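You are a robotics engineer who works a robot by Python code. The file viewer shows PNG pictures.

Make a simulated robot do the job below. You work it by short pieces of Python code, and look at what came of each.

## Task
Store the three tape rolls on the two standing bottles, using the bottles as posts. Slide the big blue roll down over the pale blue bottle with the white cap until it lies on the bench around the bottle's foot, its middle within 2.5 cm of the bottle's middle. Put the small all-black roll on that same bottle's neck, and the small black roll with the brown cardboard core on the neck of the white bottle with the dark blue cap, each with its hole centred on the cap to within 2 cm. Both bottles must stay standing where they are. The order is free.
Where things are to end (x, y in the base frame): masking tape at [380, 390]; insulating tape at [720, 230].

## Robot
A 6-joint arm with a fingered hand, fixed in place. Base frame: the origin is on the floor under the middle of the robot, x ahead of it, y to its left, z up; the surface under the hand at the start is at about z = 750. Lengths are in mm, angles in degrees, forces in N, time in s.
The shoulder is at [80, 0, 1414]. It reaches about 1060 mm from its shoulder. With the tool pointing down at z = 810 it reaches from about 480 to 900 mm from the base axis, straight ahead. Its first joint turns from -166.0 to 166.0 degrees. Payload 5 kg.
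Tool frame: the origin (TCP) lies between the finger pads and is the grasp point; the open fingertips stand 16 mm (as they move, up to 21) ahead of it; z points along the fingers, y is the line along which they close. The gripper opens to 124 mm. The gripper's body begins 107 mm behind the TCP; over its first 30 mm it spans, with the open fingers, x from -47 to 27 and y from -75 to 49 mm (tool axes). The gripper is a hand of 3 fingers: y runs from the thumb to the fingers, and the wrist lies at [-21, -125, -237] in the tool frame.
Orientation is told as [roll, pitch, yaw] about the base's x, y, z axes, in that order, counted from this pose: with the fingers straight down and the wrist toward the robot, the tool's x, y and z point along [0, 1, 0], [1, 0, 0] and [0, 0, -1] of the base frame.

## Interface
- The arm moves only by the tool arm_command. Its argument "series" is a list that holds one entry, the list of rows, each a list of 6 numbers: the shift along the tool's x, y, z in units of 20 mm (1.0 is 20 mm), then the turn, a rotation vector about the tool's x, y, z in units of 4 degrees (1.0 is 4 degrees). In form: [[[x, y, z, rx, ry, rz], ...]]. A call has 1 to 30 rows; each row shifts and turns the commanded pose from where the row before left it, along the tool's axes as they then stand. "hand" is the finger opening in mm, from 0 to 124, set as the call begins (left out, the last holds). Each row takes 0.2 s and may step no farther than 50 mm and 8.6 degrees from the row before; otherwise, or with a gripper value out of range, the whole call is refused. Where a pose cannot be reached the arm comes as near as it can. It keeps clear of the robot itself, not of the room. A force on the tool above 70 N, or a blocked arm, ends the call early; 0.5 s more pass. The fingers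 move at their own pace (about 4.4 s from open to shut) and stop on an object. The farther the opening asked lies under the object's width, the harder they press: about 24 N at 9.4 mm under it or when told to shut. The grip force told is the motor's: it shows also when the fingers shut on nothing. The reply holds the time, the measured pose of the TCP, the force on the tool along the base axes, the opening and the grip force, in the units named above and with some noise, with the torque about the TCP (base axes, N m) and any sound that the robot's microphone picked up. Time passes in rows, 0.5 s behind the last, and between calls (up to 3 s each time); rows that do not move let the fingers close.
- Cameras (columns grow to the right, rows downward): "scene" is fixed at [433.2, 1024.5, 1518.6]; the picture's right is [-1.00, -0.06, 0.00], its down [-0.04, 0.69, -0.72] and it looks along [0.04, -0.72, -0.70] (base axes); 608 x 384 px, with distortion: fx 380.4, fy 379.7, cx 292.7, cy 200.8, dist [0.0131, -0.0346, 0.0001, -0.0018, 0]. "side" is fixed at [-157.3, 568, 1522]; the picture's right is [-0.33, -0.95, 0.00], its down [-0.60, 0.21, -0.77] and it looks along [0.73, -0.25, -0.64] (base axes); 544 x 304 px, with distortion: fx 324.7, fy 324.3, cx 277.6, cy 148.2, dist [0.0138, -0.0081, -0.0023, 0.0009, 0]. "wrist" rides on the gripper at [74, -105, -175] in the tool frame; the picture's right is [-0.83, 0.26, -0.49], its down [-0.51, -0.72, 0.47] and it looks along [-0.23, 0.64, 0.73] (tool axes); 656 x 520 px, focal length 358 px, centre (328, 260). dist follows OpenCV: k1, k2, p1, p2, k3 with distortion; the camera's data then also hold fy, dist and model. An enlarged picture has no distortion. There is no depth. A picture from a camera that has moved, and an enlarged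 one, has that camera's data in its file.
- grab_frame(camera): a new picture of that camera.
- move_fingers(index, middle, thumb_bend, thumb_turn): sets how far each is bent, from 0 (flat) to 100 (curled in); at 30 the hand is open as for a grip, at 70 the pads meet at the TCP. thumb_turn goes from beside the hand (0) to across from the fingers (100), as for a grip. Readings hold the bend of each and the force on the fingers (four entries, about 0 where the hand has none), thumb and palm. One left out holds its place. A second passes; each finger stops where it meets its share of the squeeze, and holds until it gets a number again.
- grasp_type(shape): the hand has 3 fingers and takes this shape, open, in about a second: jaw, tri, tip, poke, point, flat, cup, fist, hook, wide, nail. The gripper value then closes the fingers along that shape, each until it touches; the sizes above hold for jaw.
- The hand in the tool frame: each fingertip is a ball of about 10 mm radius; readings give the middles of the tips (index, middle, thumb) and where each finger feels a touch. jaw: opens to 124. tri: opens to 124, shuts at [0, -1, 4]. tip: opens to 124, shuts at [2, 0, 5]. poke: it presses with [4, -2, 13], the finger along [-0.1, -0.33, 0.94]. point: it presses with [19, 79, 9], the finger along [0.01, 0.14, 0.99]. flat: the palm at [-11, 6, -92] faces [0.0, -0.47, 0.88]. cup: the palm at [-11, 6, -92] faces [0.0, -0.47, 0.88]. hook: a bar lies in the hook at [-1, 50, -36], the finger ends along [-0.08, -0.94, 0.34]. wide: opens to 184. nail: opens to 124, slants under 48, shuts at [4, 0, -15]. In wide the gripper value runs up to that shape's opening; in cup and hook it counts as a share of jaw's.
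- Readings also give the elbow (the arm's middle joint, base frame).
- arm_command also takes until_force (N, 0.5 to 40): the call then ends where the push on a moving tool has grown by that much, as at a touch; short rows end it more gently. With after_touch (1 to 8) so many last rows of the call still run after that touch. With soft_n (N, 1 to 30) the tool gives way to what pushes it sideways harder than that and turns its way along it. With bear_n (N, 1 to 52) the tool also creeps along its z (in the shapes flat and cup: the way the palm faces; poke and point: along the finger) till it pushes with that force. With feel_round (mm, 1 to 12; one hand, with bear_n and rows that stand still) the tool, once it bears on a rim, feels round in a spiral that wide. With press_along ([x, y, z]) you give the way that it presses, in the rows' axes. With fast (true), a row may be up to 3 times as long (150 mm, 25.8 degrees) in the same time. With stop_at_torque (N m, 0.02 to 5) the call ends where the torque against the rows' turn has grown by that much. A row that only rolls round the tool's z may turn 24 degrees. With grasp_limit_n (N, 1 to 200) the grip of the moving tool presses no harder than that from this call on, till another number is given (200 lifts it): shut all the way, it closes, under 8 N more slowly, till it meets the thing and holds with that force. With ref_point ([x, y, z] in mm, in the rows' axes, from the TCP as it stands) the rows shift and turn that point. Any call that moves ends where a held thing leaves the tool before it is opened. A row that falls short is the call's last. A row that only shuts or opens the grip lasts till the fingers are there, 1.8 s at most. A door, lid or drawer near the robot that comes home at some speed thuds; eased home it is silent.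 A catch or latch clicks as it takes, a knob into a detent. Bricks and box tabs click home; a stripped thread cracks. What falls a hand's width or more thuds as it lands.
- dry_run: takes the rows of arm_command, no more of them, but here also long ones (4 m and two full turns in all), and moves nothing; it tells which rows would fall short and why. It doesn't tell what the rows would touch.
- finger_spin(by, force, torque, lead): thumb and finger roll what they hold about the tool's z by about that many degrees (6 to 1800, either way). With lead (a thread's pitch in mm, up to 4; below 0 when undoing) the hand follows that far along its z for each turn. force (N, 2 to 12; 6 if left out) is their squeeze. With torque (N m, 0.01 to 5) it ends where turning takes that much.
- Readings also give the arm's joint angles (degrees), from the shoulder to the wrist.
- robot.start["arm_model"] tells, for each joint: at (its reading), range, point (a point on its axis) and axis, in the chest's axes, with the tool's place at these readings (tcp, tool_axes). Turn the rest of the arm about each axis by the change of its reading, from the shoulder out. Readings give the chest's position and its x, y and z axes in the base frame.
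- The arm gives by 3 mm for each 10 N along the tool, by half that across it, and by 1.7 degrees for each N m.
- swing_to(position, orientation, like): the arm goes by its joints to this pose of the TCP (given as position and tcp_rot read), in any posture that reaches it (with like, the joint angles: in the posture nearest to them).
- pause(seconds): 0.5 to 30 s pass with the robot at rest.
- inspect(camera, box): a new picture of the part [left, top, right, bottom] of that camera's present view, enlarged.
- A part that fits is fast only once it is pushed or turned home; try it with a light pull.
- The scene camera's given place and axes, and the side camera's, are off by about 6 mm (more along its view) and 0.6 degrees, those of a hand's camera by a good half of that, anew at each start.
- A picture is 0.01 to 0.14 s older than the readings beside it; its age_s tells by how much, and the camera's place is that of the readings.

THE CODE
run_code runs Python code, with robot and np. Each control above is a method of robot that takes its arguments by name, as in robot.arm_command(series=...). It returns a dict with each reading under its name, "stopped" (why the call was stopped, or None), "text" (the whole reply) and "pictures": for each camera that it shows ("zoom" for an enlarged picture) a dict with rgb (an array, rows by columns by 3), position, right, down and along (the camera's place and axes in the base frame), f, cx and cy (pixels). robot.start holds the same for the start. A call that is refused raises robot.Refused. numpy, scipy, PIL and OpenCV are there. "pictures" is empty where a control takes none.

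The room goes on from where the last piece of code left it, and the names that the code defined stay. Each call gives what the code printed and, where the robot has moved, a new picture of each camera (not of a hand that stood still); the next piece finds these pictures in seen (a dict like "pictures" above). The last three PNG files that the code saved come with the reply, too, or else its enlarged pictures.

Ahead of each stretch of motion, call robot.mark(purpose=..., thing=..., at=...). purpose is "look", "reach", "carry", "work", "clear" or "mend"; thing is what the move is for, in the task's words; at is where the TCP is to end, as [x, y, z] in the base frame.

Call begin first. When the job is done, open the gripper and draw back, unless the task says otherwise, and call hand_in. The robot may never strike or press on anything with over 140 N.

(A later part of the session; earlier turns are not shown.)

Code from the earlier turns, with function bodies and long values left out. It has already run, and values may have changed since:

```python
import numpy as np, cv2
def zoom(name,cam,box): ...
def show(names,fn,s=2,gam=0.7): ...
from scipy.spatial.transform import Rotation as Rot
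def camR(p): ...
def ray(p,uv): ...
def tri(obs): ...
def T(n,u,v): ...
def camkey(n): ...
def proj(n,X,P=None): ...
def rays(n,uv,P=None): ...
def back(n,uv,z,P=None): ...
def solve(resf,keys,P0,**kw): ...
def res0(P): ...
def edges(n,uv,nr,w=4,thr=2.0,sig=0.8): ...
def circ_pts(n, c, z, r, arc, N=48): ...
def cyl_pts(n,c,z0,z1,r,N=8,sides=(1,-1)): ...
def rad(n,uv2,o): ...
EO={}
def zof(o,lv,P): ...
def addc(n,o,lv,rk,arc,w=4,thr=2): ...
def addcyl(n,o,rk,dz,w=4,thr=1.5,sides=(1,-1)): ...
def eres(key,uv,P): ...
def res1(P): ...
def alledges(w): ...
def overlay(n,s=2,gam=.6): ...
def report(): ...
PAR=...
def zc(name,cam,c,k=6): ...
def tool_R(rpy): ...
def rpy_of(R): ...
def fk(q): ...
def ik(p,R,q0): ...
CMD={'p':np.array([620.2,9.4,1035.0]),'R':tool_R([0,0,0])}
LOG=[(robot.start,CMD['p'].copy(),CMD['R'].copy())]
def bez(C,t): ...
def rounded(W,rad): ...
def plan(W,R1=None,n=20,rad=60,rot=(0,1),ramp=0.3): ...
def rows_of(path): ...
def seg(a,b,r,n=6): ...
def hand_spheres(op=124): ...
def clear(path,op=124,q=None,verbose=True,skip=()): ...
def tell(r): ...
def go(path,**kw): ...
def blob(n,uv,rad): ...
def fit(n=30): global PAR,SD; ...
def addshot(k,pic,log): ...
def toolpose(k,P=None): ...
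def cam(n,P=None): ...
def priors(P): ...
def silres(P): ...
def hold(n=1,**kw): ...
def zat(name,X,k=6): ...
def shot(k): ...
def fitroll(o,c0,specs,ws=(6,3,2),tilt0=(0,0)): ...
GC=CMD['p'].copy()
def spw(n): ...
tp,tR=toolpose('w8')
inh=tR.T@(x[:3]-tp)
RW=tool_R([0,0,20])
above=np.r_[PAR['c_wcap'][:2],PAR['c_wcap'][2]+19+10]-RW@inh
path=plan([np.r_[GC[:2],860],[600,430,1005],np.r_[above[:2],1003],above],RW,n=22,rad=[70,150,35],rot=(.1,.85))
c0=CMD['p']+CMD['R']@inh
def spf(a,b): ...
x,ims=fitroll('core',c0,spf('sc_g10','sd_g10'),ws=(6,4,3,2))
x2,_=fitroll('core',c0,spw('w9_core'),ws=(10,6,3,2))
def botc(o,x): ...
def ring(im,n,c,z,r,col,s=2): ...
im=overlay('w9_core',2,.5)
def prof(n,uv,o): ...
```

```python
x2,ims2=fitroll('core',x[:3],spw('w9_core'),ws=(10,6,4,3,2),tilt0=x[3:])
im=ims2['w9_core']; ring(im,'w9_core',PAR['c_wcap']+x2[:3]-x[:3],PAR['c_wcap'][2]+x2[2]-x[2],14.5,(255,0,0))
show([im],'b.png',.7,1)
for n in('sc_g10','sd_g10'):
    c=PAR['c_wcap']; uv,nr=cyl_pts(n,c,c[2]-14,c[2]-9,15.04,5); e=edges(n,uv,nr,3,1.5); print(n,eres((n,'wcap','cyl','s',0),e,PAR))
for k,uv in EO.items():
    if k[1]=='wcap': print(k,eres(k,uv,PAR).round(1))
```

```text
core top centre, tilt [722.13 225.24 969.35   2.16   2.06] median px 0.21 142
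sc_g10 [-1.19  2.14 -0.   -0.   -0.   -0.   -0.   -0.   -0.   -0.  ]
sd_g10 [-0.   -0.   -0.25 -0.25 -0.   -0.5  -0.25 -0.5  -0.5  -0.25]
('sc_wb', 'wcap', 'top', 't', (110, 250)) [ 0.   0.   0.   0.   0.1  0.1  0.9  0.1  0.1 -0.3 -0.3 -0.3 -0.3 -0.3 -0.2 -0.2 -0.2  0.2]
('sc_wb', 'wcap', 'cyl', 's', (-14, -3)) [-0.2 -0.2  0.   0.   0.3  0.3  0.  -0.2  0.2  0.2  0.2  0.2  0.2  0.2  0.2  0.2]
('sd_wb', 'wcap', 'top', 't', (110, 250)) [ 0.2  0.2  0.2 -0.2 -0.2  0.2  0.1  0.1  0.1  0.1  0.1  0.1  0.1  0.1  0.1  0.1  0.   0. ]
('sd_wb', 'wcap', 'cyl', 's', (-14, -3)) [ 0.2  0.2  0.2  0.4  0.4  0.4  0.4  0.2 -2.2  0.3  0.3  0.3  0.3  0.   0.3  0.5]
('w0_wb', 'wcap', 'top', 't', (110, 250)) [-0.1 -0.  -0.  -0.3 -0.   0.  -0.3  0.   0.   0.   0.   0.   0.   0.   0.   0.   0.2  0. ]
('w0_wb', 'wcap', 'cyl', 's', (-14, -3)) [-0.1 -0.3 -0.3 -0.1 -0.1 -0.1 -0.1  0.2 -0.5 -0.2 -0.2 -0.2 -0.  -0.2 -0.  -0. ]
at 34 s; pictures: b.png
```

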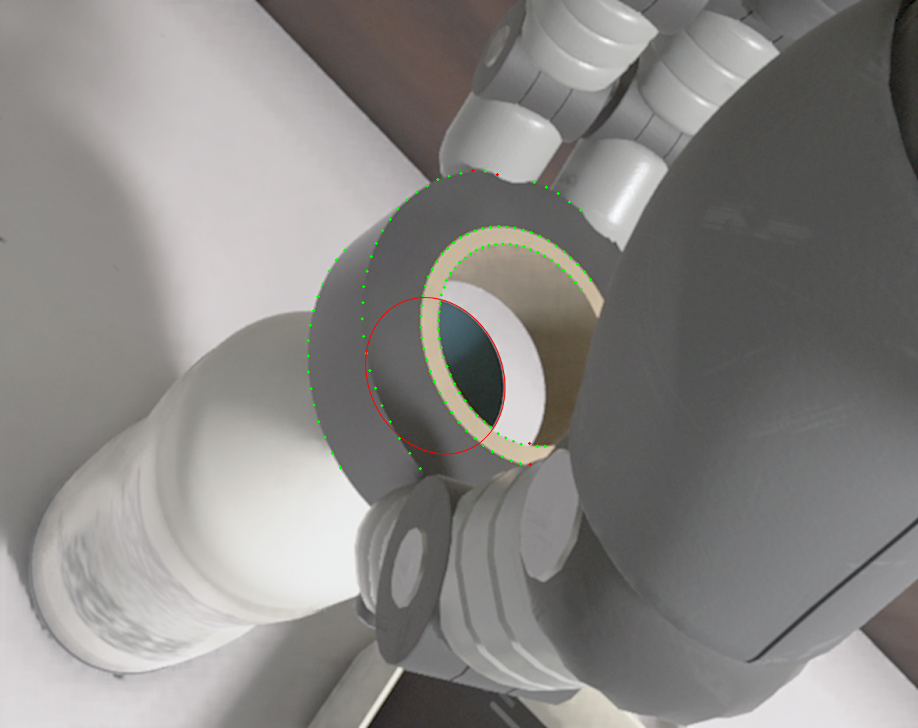

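```python
def level_to(o,x,target_bottom):
    D=Rot.from_rotvec(-np.radians([x[3],x[4],0])).as_matrix(); b=botc(o,x)
    return np.array(target_bottom)+D@(CMD['p']-b), D@CMD['R']
p1,R1=level_to('core',x,PAR['c_wcap']+[0,0,3])
r=go(plan([p1],R1,n=3,ramp=.5))
def meas(o,tag,c0,tilt0=(0,0),f=spf,k=6):
    zat('sc_'+tag,c0-[0,0,20],k); zat('sd_'+tag,c0-[0,0,20],k)
    x,ims=fitroll(o,c0,f('sc_'+tag,'sd_'+tag),ws=(6,4,3,2),tilt0=tilt0); print('bottom',botc(o,x)); show(list(ims.values()),'a.png',.8,1); return x
x=meas('core','g11',PAR['c_wcap']+[0,0,22]); print(PAR['c_wcap'])
```

```text
{'stopped': None, 'clock': 35.2, 'position': [722.9, 233.5, 961.9], 'tcp_rot': [-3.0, -1.4, 19.9], 'ft_force': [0.1, -0.5, -0.3], 'ft_torque': [0.01, 0.02, -0.01], 'opening': 52.3, 'grip_force': 10.0, 'bend': [55.0, 54.0, 53.0, 100.0], 'finger forces': [5.0, 4.8, 0.1, 0.0, 9.5, 0.0], 'fingertips': [[8.3, 33.2, 4.8], [-15.4, 34.9, 5.0], [0.7, -38.8, 3.7]], 'touch': [[6.1, 26.7, 4.2], [-13.7, 27.3, 5.0], [-1.8, -30.9, 2.3]], 'joint angles': [-19.1, 25.1, 0.0, 93.8, -2.0, -80.4, -2.1], "joints allow a turn about the tool's z of": [130.0, -110.0]}
cmd [723.23 233.58 961.23] [-2.9  -1.12 20.03]
core top centre, tilt [722.44 228.61 963.    -1.24  -0.74] median px 0.24 347
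bottom [722.69 228.2  943.99]
[722.45 227.85 940.63]
at 35 s; pictures: scene, wrist, side, a.png
```

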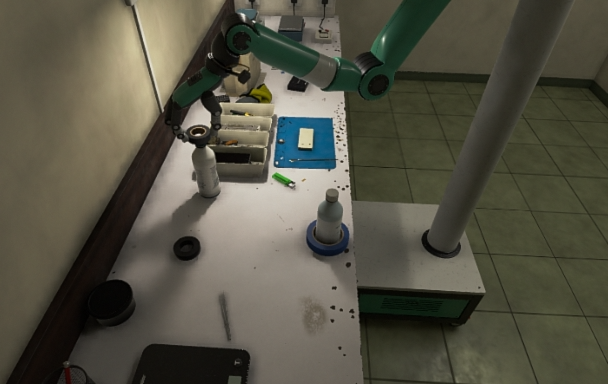

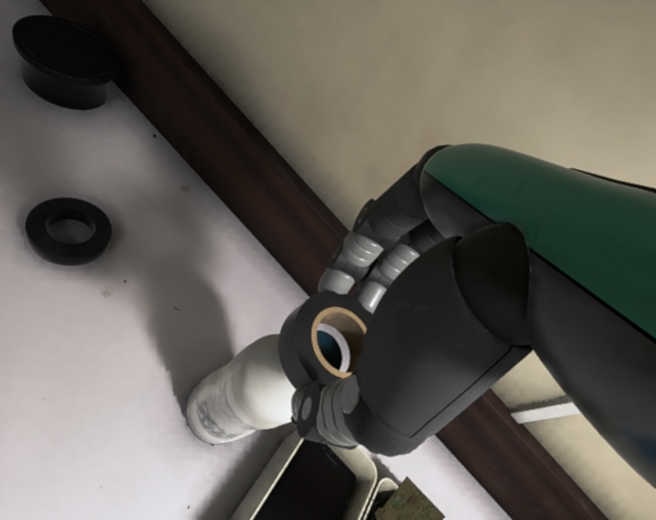

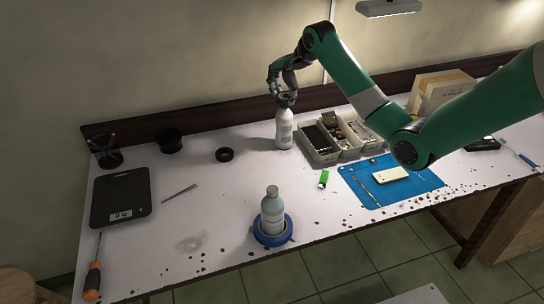

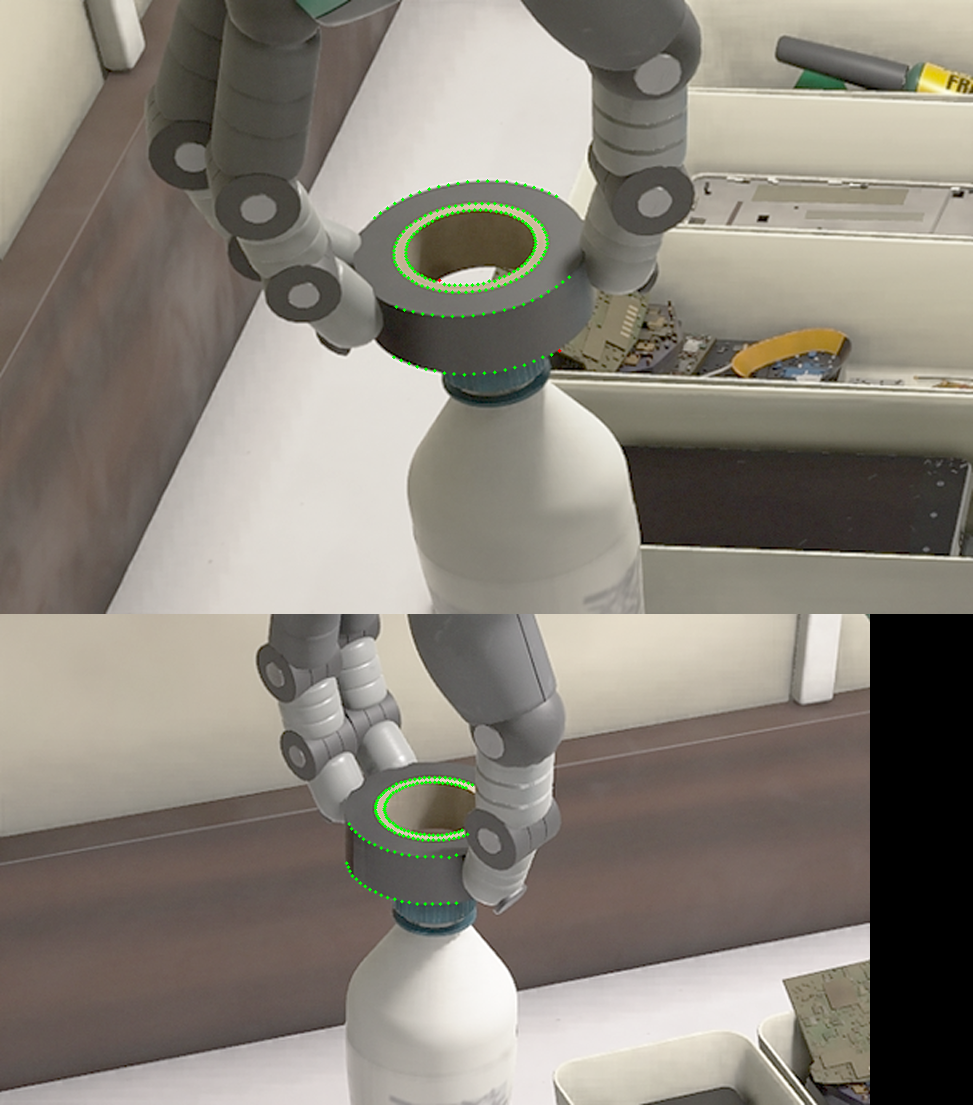

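```python
p0_=CMD['p'].copy()
robot.mark(purpose='carry',thing='small black roll with the brown cardboard core',at=[723,233,926])
r=go(plan([p0_+[-0.1,-0.5,-3],p0_+[-0.1,-0.5,-36]],n=12,rad=2,ramp=.3),until_force=2.5)
x=meas('core','g12',x[:3]+CMD['p']-p0_,x[3:]); print(botc('core',x)-PAR['c_wcap'])
```

```text
{'stopped': None, 'clock': 38.1, 'position': [721.8, 233.2, 925.1], 'tcp_rot': [-3.0, -1.3, 20.0], 'ft_force': [0.1, 0.5, -1.2], 'ft_torque': [0.04, -0.02, 0.02], 'opening': 51.8, 'grip_force': 10.0, 'bend': [55.0, 54.0, 54.0, 100.0], 'finger forces': [4.9, 5.0, 0.1, 0.1, 9.8, 0.0], 'fingertips': [[8.3, 33.2, 4.8], [-15.4, 34.9, 5.0], [0.0, -39.1, 4.2]], 'touch': [[5.5, 26.4, 6.0], [-13.5, 28.0, 5.1], [-1.4, -30.5, 3.6]], 'joint angles': [-19.1, 23.3, 0.0, 90.6, -1.9, -75.5, -2.0], "joints allow a turn about the tool's z of": [120.0, -110.0]}
cmd [723.13 233.08 925.23] [-2.9  -1.12 20.03]
core top centre, tilt [722.56 227.61 926.36  -1.34  -1.11] median px 0.23 287
bottom [722.92 227.16 907.35]
[  0.48  -0.69 -33.28]
at 38 s; pictures: scene, wrist, side, a.png
```

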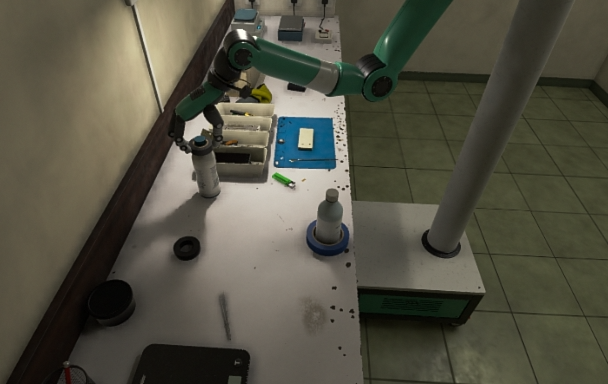

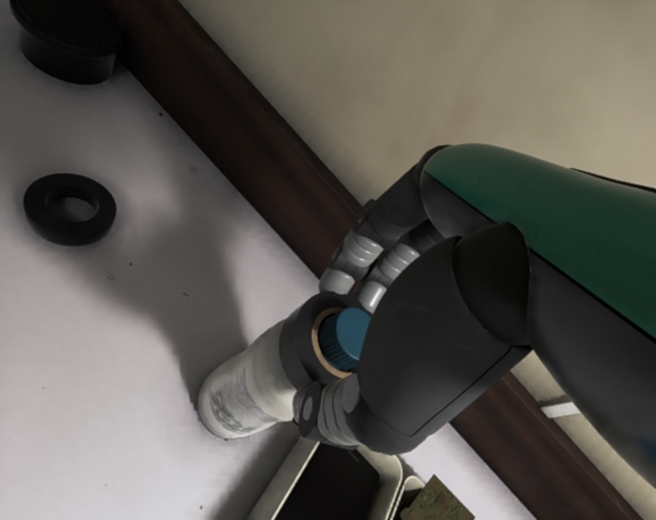

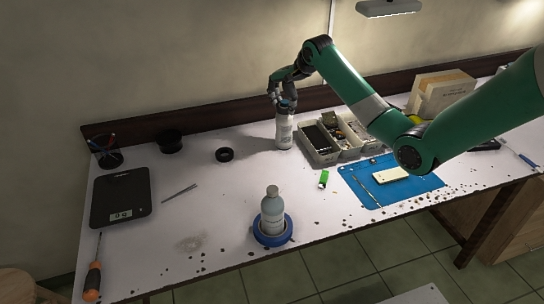

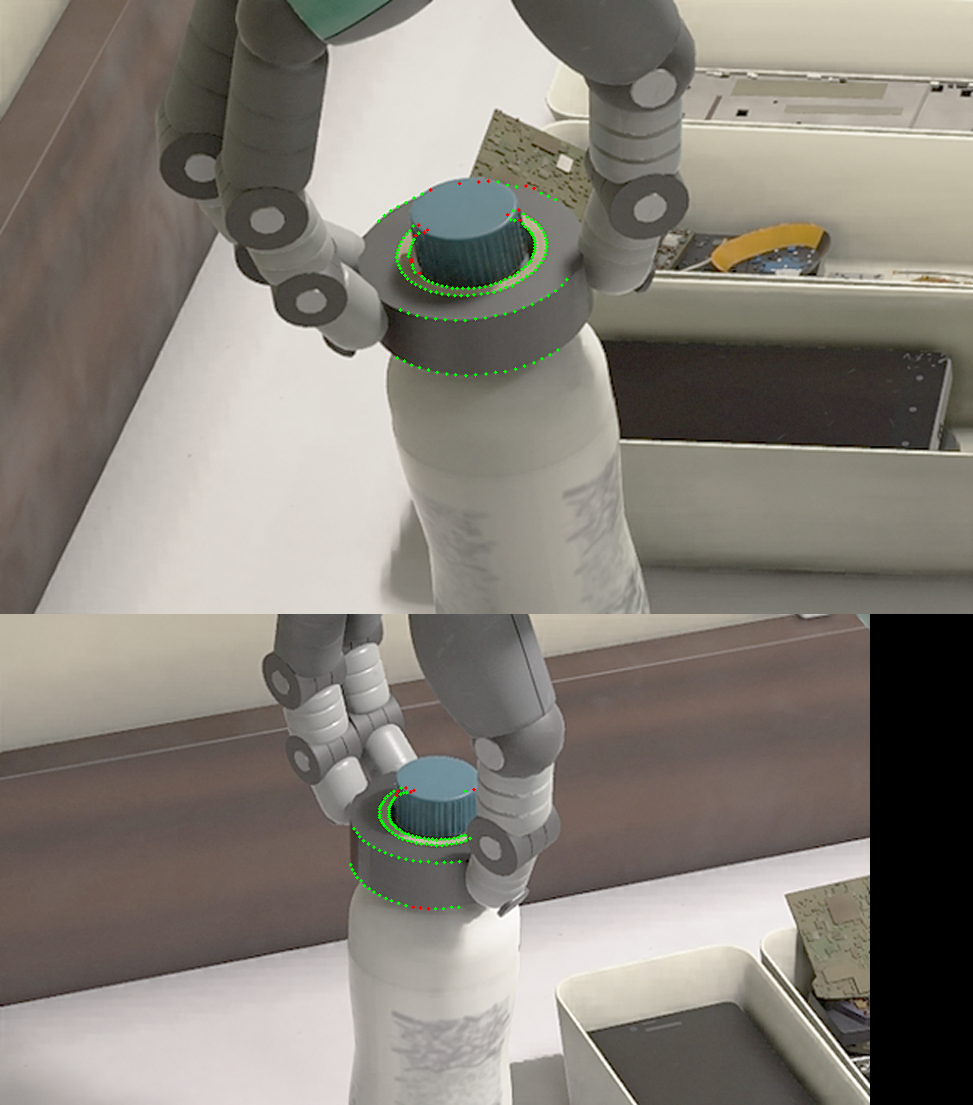

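```python
p0_=CMD['p'].copy()
r=go(plan([p0_+[0,0.2,-6]],n=7,ramp=.1),until_force=2)
x=meas('core','g13',x[:3]+[0,0,CMD['p'][2]-p0_[2]],x[3:]); print(botc('core',x)-PAR['c_wcap'])
```

```text
clock: 39.6
position: [722.5, 233.1, 924.2]
tcp_rot: [-3.0, -1.3, 20.0]
ft_force: [-0.6, -0.2, 0.9]
ft_torque: [-0.01, -0.01, 0.01]
opening: 51.8
grip_force: 10.1
shape: jaw
bend: [55.0, 54.0, 53.0, 100.0]
finger forces: [4.9, 5.0, 0.0, 0.0, 10.1, 0.0]
fingertips: [[8.3, 33.2, 4.8], [-15.4, 34.9, 5.0], [0.0, -39.1, 4.2]]
touch: [[6.2, 25.6, 5.0], [-14.0, 27.7, 4.5], [-1.6, -31.1, 4.5]]
joint angles: [-19.1, 23.3, 0.0, 90.4, -2.0, -75.3, -1.9]
elbow: [270.2, 65.3, 1047.3]
joints allow a turn about the tool's z of: [120.0, -110.0]
chest position: [-0.4, 0.1, 1413.3]
chest axes: [[1.0, -0.0002, 0.0], [0.0002, 1.0, 0.0], [0.0, 0.0, 1.0]]
stopped in row 5: the force on the tool changed by as much as was asked; the commanded pose now lies on the row's line, as far along as the tool got
{'stopped': "stopped in row 5: the force on the tool changed by as much as was asked; the commanded pose now lies on the row's line, as far along as the tool got", 'clock': 39.6, 'position': [722.5, 233.1, 924.2], 'tcp_rot': [-3.0, -1.3, 20.0], 'ft_force': [-0.6, -0.2, 0.9], 'ft_torque': [-0.01, -0.01, 0.01], 'opening': 51.8, 'grip_force': 10.1, 'bend': [55.0, 54.0, 53.0, 100.0], 'finger forces': [4.9, 5.0, 0.0, 0.0, 10.1, 0.0], 'fingertips': [[8.3, 33.2, 4.8], [-15.4, 34.9, 5.0], [0.0, -39.1, 4.2]], 'touch': [[6.2, 25.6, 5.0], [-14.0, 27.7, 4.5], [-1.6, -31.1, 4.5]], 'joint angles': [-19.1, 23.3, 0.0, 90.4, -2.0, -75.3, -1.9], "joints allow a turn about the tool's z of": [120.0, -110.0], 'stopped in row 5': "the force on the tool changed by as much as was asked; the commanded pose now lies on the row's line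, as far along as the tool got"}
cmd [722.5 233.1 924.2] [-3.  -1.3 20. ]
core top centre, tilt [722.69 228.   925.01  -0.92  -1.09] median px 0.24 294
bottom [723.06 227.69 906.  ]
[  0.61  -0.16 -34.63]
at 40 s; pictures: scene, wrist, side, a.png
```

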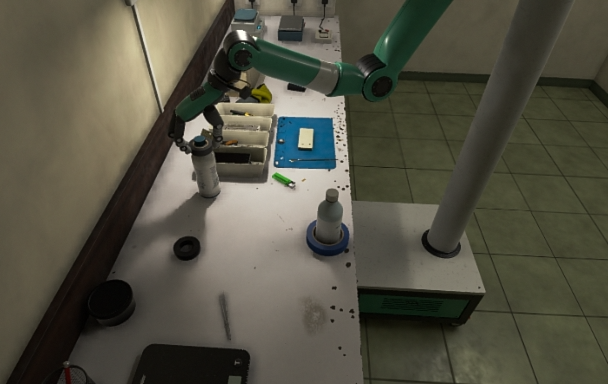

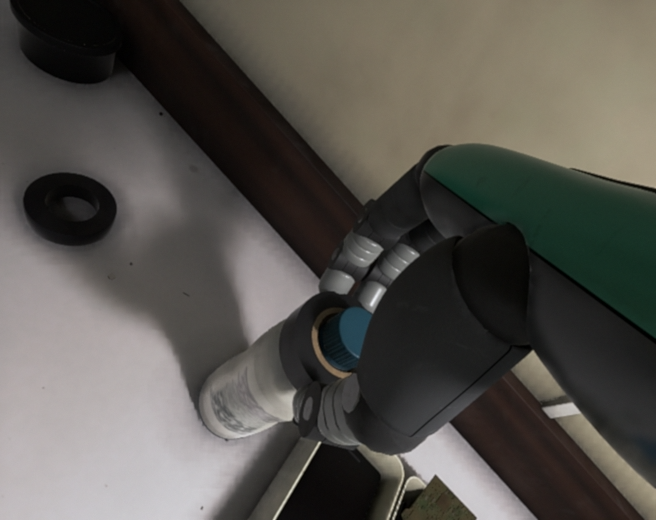

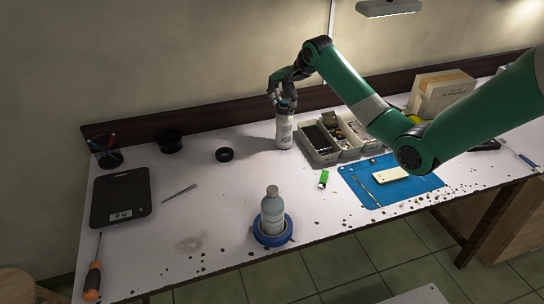

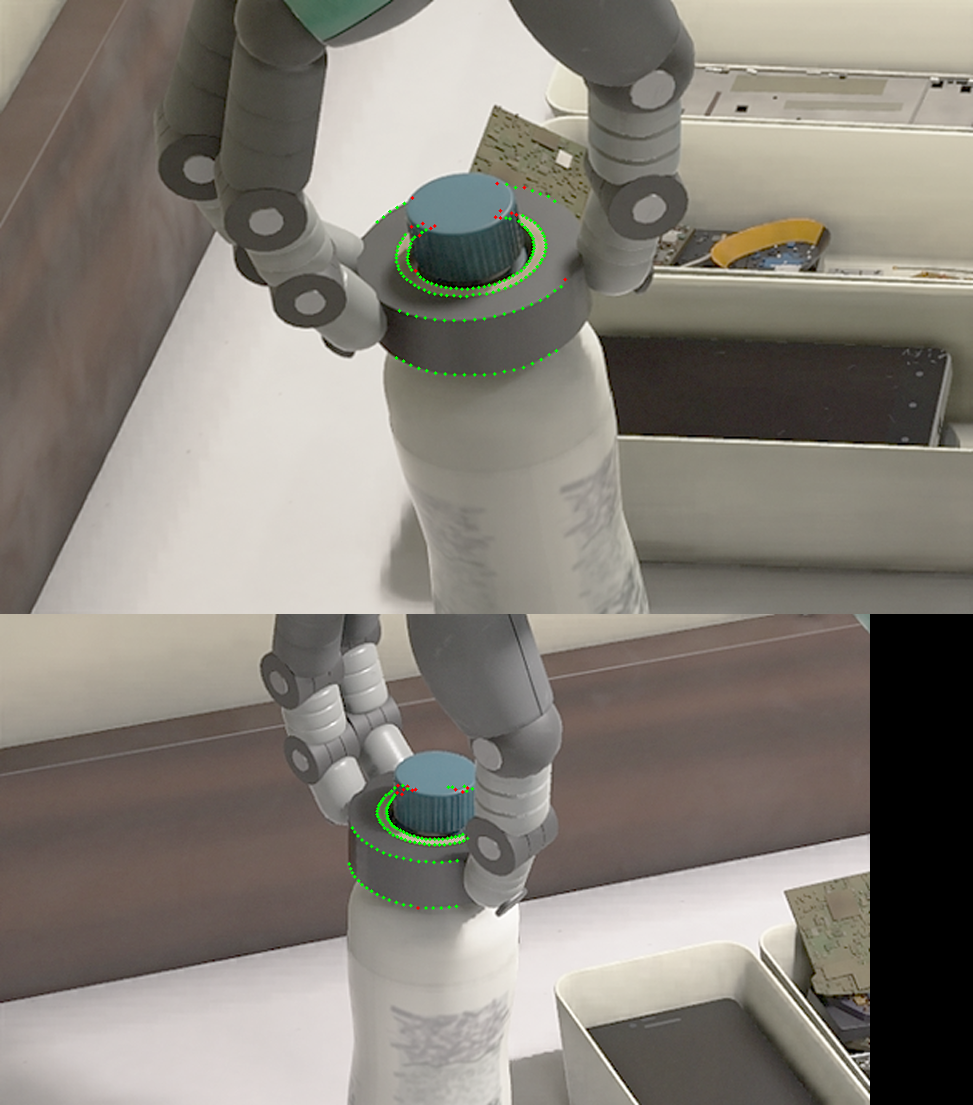

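```python
CMD['R']=LOG[-2][2].copy(); CMD['p']=np.array([723.13,233.15,924.0])
up=CMD['p']+[0,0,50]
robot.mark(purpose='clear',thing='small black roll with the brown cardboard core',at=up.round(0).tolist())
r=hold(1,hand=94)
if r['opening']>80:
    r=go(plan([up],n=5,ramp=.45))
RK=tool_R([0,0,22])
pre=np.r_[PAR['c_blk'][:2],810]+3*RK[:,0]
path=plan([[726,320,985],np.r_[pre[:2],890],pre],RK,n=13,rad=[60,60],ramp=.35); clear(path,op=90)
q,e=ik(pre-[0,0,44],RK,[-36,46,0,25,-16,-37,25]); print(q,e)
print(robot.dry_run(series=[rows_of(path+[(pre-[0,0,44],RK)])])['text'])
```

```text
{'stopped': None, 'clock': 41.0, 'position': [722.6, 233.0, 923.9], 'tcp_rot': [-3.0, -1.3, 20.0], 'ft_force': [0.4, 0.3, 0.8], 'mean force': [-0.42, 0.08, 0.5], 'ft_torque': [-0.02, 0.01, 0.03], 'opening': 94.4, 'grip_force': 0.0, 'bend': [40.0, 40.0, 39.0, 99.0], 'finger forces': [0.0, 0.0, 0.1, 0.0, 0.0, 0.1], 'fingertips': [[9.0, 55.9, 4.8], [-15.5, 56.1, 5.7], [-1.1, -58.5, 3.9]], 'joint angles': [-19.1, 23.3, 0.0, 90.3, -2.0, -75.2, -1.9], "joints allow a turn about the tool's z of": [120.0, -110.0]}
cmd [723.13 233.15 924.  ] [-2.9  -1.12 20.03]
{'stopped': None, 'clock': 42.4, 'position': [722.1, 232.8, 973.3], 'tcp_rot': [-3.0, -1.4, 20.0], 'ft_force': [0.1, 0.2, -0.3], 'ft_torque': [0.02, -0.01, 0.01], 'opening': 94.8, 'grip_force': 0.1, 'bend': [40.0, 40.0, 39.0, 99.0], 'finger forces': [0.0, 0.0, 0.0, 0.0, 0.0, 0.1], 'fingertips': [[9.0, 55.9, 4.8], [-16.9, 58.1, 4.6], [-1.1, -58.5, 3.9]], 'joint angles': [-19.1, 25.7, 0.0, 94.7, -1.9, -81.9, -2.2], "joints allow a turn about the tool's z of": [100.0, -110.0]}
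cmd [723.13 233.15 974.  ] [-2.9  -1.12 20.03]
[[723. 239. 975. 270.  32. 205.   0. -19.  26.  94.  -2. -82.  -2.]
 [724. 255. 977. 263.  33. 207.   0. -21.  27.  93.  -3. -82.  -1.]
 [725. 279. 979. 254.  41. 209.   0. -23.  29.  91.  -4. -82.   1.]
 [726. 310. 976. 243.  57. 206.   0. -26.  30.  88.  -5. -80.   4.]
 [727. 341. 966. 231.  79. 197.   0. -28.  32.  83.  -6. -78.   6.]
 [728. 369. 950. 219.  95. 181.   0. -30.  33.  78.  -7. -75.   8.]
 [728. 395. 931. 207. 113. 162.   0. -32.  35.  73.  -8. -71.  11.]
 [729. 421. 911. 195. 135. 142.   0. -34.  37.  66.  -9. -67.  13.]
 [730. 440. 885. 184. 153. 115.   0. -35.  38.  59. -10. -62.  15.]
 [730. 451. 856. 174. 146.  87.   0. -35.  40.  53. -10. -56.  16.]
 [730. 453. 832. 165. 139.  62.   0. -36.  41.  47. -11. -52.  17.]
 [730. 453. 816. 159. 133.  46.   0. -35.  41.  43. -11. -49.  18.]
 [730. 453. 810. 158. 130.  40.   0. -35.  42.  42. -11. -48.  18.]]
max step 32.59712560524812 0.47437013948028384 min clear pale/white/bench [157.79  32.26  40.06] ik 5.447638206844743e-12
[-35.48  46.95   0.    24.3  -13.87 -35.82  22.16] 5.739153532044773e-13
every row is in reach
fingertips at the last pose, as now bent (base frame): [[778.0, 483.0, 761.0], [788.0, 460.0, 761.0], [676.0, 431.0, 762.0]]
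at 42 s; pictures: scene, wrist, side
```

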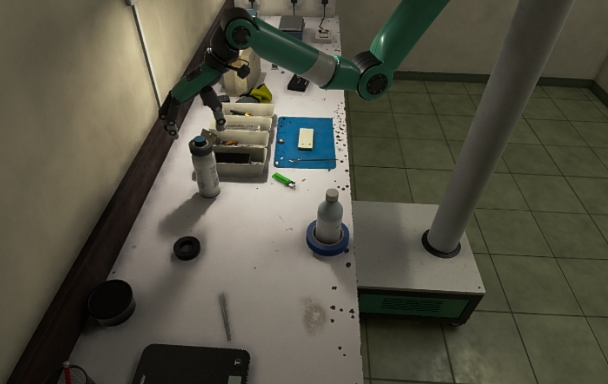

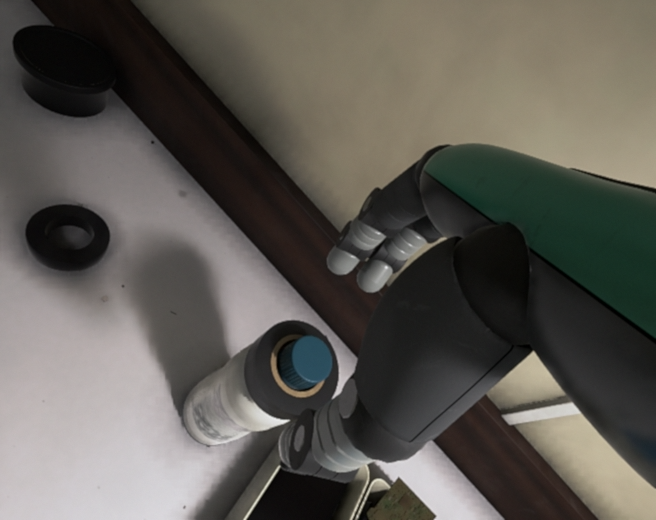

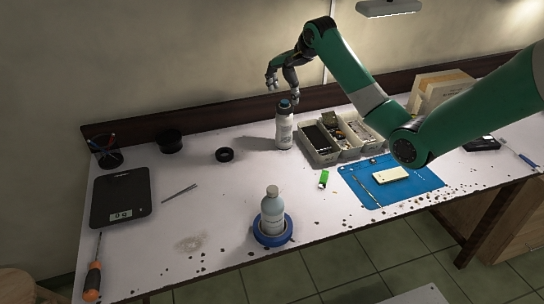

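```python
robot.mark(purpose='reach',thing='small all-black roll',at=[730,453,766])
r=go(path)
shot('w10'); zat('w10_blk',PAR['c_blk'],3)
n='w10_blk'
x,ims=fitroll('blk',PAR['c_blk'],[(n,'top','o',(130,260)),(n,'bot','o',(-70,40)),(n,'top','i',(-55,55)),(n,'bot','i',(125,235))],ws=(10,6,3,2))
print(PAR['c_blk']); tp,tR=toolpose('w10'); print('in hand',tR.T@(x[:3]-tp))
show(list(ims.values()),'b.png',.6,1)
```

```text
{'stopped': None, 'clock': 45.3, 'position': [729.4, 452.9, 810.7], 'tcp_rot': [-0.2, 0.1, 22.2], 'ft_force': [0.3, -0.6, -0.8], 'ft_torque': [-0.01, 0.0, 0.0], 'opening': 95.1, 'grip_force': 0.1, 'bend': [40.0, 40.0, 39.0, 99.0], 'finger forces': [0.0, 0.0, 0.1, 0.0, 0.1, 0.1], 'fingertips': [[9.0, 55.9, 4.8], [-16.9, 58.1, 4.6], [-1.1, -58.5, 3.9]], 'joint angles': [-35.5, 41.7, 0.0, 41.6, -11.1, -47.8, 18.2], "joints allow a turn about the tool's z of": [30.0, -40.0]}
cmd [730.14 453.1  810.  ] [ 0.  0. 22.]
w10 cmd [730.14 453.1  810.  ] read [729.4, 452.9, 810.7] cam [729.33 453.93 810.3 ] [-0.13  0.09 22.12]
blk top centre, tilt [732.75 450.18 767.05  -0.39  -0.74] median px 0.28 91
[731.26 450.32 767.29]
in hand [-4.    1.76 43.29]
at 45 s; pictures: scene, wrist, side, b.png
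```

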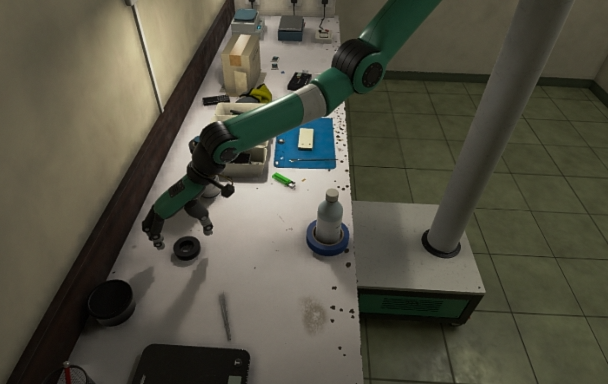

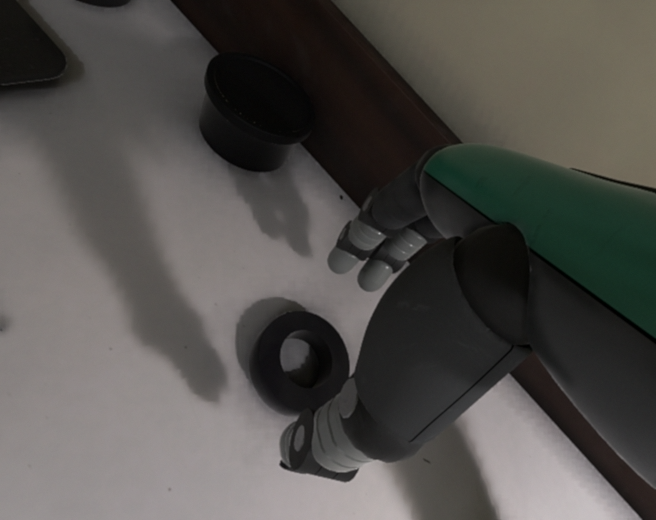

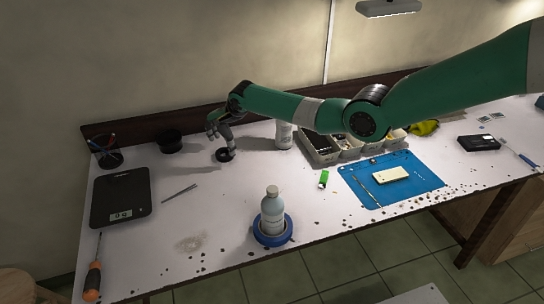

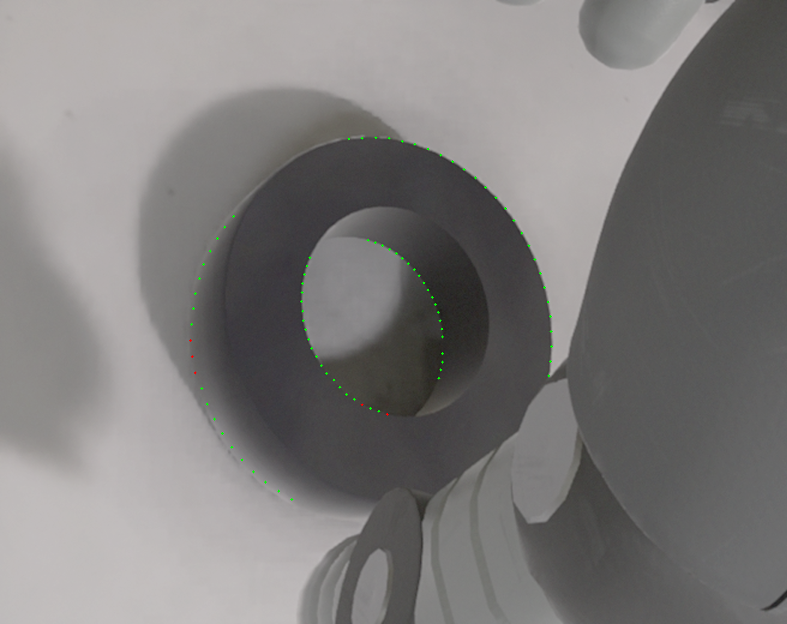

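```python
g=CMD['p']+1.5*RK[:,1]-0.7*RK[:,0]; g[2]=766.3
robot.mark(purpose='reach',thing='small all-black roll',at=g.round(0).tolist())
r=go(plan([g],n=6,ramp=.45))
if not r['stopped'] and abs(r['ft_force'][2])<3:
    r=hold(1,hand=48,grasp_limit_n=10)
GK=CMD['p'].copy()
shot('w11'); zat('w11_blk',PAR['c_blk'],2.8); zat('sc_g14',PAR['c_blk']+[0,0,5],6); zat('sd_g14',PAR['c_blk']+[0,0,5],6)
show(['sc_g14','sd_g14'],'a.png',1.5,gam=.55)
# pale bottle: check its place anew and take its shoulder profile
zat('sc_pb2',PAR['c_pcap']-[0,0,85],5); zat('sd_pb2',PAR['c_pcap']-[0,0,85],4.2)
for n in('sc_pb2','sd_pb2'):
    c=PAR['c_pcap']; uv,nr=cyl_pts(n,c,c[2]-14,c[2]-4,14.96,5); e=edges(n,uv,nr,3,1.5); print(n,eres((n,'pcap','cyl','s',0),e,PAR))
show(['sc_pb2','sd_pb2'],'b.png',1.5,gam=.7)
for uv in((1165,660),(1100,698),(1030,745)): print(prof('w5_pb',np.array(uv)/2,'pcap'))
```

```text
{'stopped': None, 'clock': 46.9, 'position': [731.3, 453.0, 767.6], 'tcp_rot': [-0.2, 0.1, 22.2], 'ft_force': [0.0, -0.2, 0.0], 'ft_torque': [0.02, 0.03, -0.01], 'opening': 95.1, 'grip_force': 0.0, 'bend': [40.0, 40.0, 39.0, 99.0], 'finger forces': [0.0, 0.0, 0.0, 0.0, 0.0, 0.0], 'fingertips': [[9.0, 55.9, 4.8], [-16.9, 58.1, 4.6], [-1.1, -58.5, 3.9]], 'joint angles': [-35.5, 47.7, 0.0, 23.0, -14.2, -35.4, 22.3], "joints allow a turn about the tool's z of": [10.0, -20.0]}
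cmd [731.79 453.02 766.3 ] [ 0.  0. 22.]
{'stopped': None, 'clock': 48.3, 'position': [731.0, 452.8, 767.4], 'tcp_rot': [-0.2, 0.1, 22.2], 'ft_force': [0.4, -0.6, -0.2], 'mean force': [0.14, -0.22, 0.1], 'ft_torque': [-0.03, -0.02, 0.04], 'opening': 58.0, 'grip_force': 10.0, 'bend': [53.0, 52.0, 50.0, 100.0], 'finger forces': [5.2, 3.2, 0.1, 0.0, 8.6, 0.1], 'fingertips': [[9.1, 36.4, 5.2], [-16.1, 38.3, 5.3], [0.2, -42.6, 4.7]], 'touch': [[5.5, 29.4, 4.9], [-15.1, 29.7, 4.5], [-0.2, -34.5, 4.0]], 'joint angles': [-35.5, 47.7, 0.0, 22.9, -14.1, -35.4, 22.3], "joints allow a turn about the tool's z of": [10.0, -20.0]}
cmd [731.79 453.02 766.3 ] [ 0.  0. 22.]
w11 cmd [731.79 453.02 766.3 ] read [731.0, 452.8, 767.4] cam [731.03 452.17 765.62] [-0.07  0.09 22.06]
sc_pb2 [0.01 0.01 0.01 0.01 0.01 0.26 0.51 0.26 0.26 0.51]
sd_pb2 [ 0.51  0.51  0.51  0.5   0.75 -0.24 -0.24 -0.24 -0.24  0.01]
(np.float64(14.9), np.float64(-26.0))
(np.float64(19.7), np.float64(-33.7))
(np.float64(25.7), np.float64(-41.7))
at 48 s; pictures: scene, wrist, side, a.png, b.png
```

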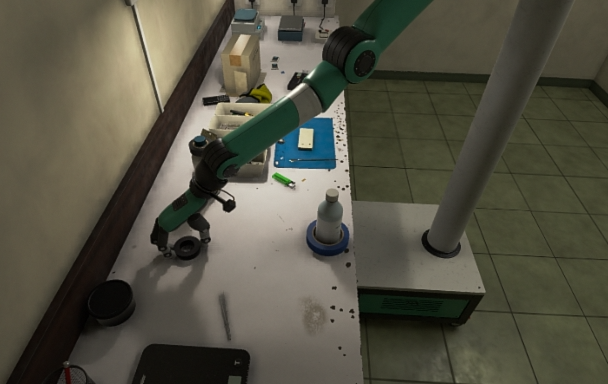

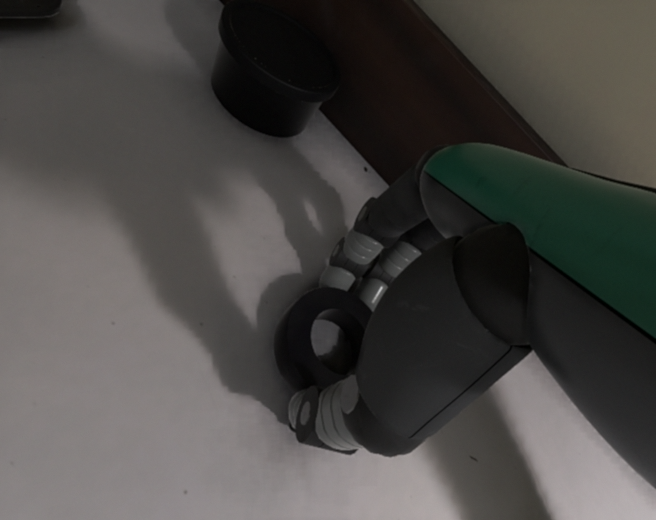

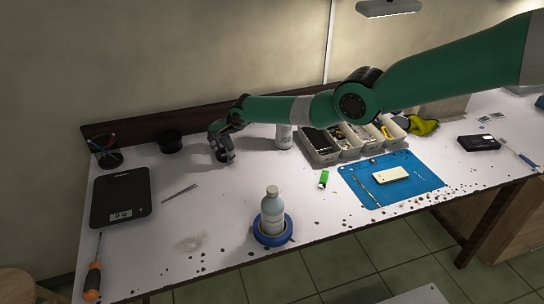

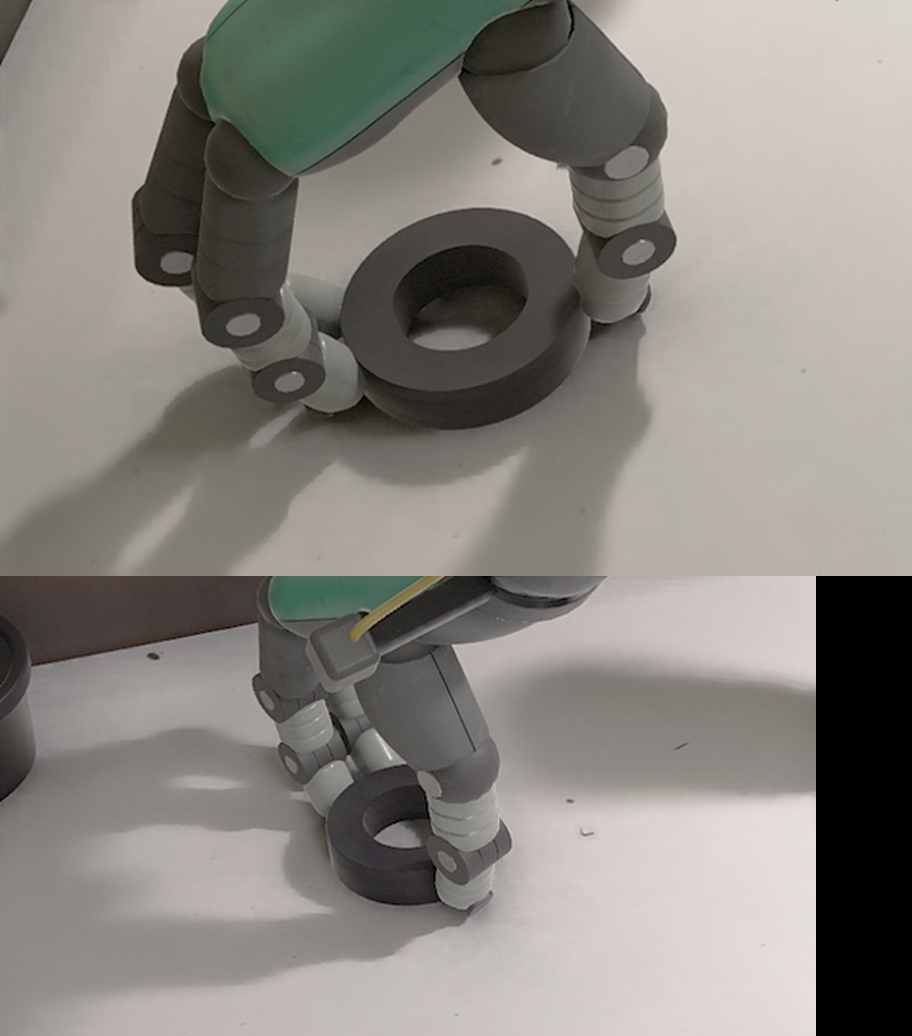

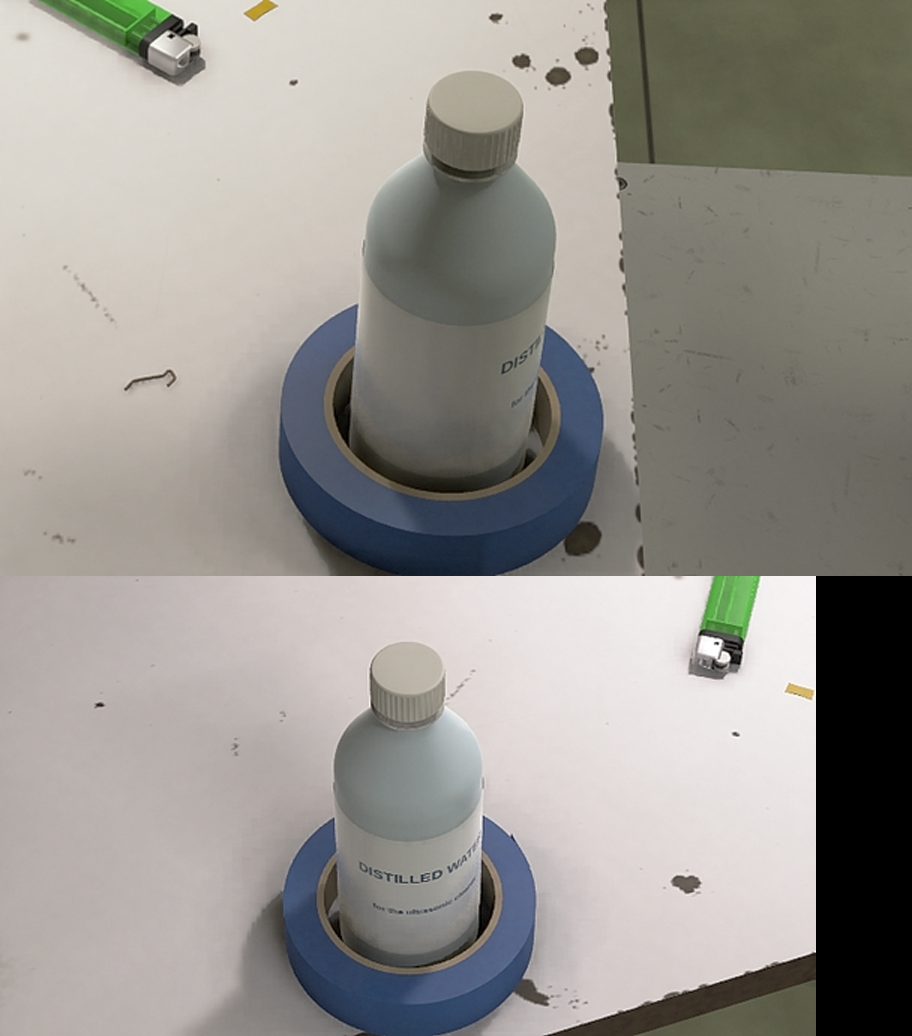

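```python
inh=np.array([-4.0,-1.5,-1.0]); RP=tool_R([0,0,33])
above=PAR['c_pcap']+[0,0,18+11]-RP@inh
path=plan([np.r_[GK[:2],850],[540,420,980],np.r_[above[:2],985],above],RP,n=18,rad=[60,100,35],rot=(.1,.85)); clear(path,op=60,verbose=False)
robot.mark(purpose='carry',thing='small all-black roll',at=[round(above[0]),round(above[1]),904])
r=go(path)
def spk(a,b): return [(a,'top','i',(0,360)),(a,'top','o',(140,235)),(a,'top','o',(-20,70)),(a,'bot','o',(-25,70)),
   (b,'top','i',(0,360)),(b,'bot','o',(-70,30)),(b,'top','o',(-70,30)),(b,'top','o',(120,200))]
x=meas('blk','g15',CMD['p']+CMD['R']@inh,f=spk); print(botc('blk',x)-PAR['c_pcap'])
```

```text
max step 35.120898445413445 1.2974157208691166 min clear pale/white/bench [ 18.39 116.27   0.01] ik 2.3432994988385367e-12
{'stopped': None, 'clock': 52.4, 'position': [372.5, 394.8, 948.3], 'tcp_rot': [-0.2, 0.1, 32.8], 'ft_force': [0.4, 0.5, -1.0], 'ft_torque': [-0.01, 0.0, 0.0], 'opening': 57.3, 'grip_force': 10.1, 'bend': [53.0, 52.0, 50.0, 100.0], 'finger forces': [5.7, 3.6, 0.0, 0.1, 9.7, 0.0], 'fingertips': [[9.1, 36.4, 5.2], [-15.8, 36.7, 5.5], [0.2, -42.5, 4.2]], 'touch': [[6.7, 28.6, 4.9], [-14.0, 30.1, 4.6], [-0.3, -34.1, 4.3]], 'joint angles': [-57.3, 1.3, 0.0, 125.1, -14.6, -92.1, 19.4], "joints allow a turn about the tool's z of": [50.0, -90.0]}
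cmd [372.96 393.36 949.09] [ 0.  0. 33.]
blk top centre, tilt [371.88 390.44 949.4    0.09  -0.29] median px 0.21 251
bottom [371.98 390.47 931.5 ]
[-1.91  1.28 10.41]
at 52 s; pictures: scene, wrist, side, a.png
```

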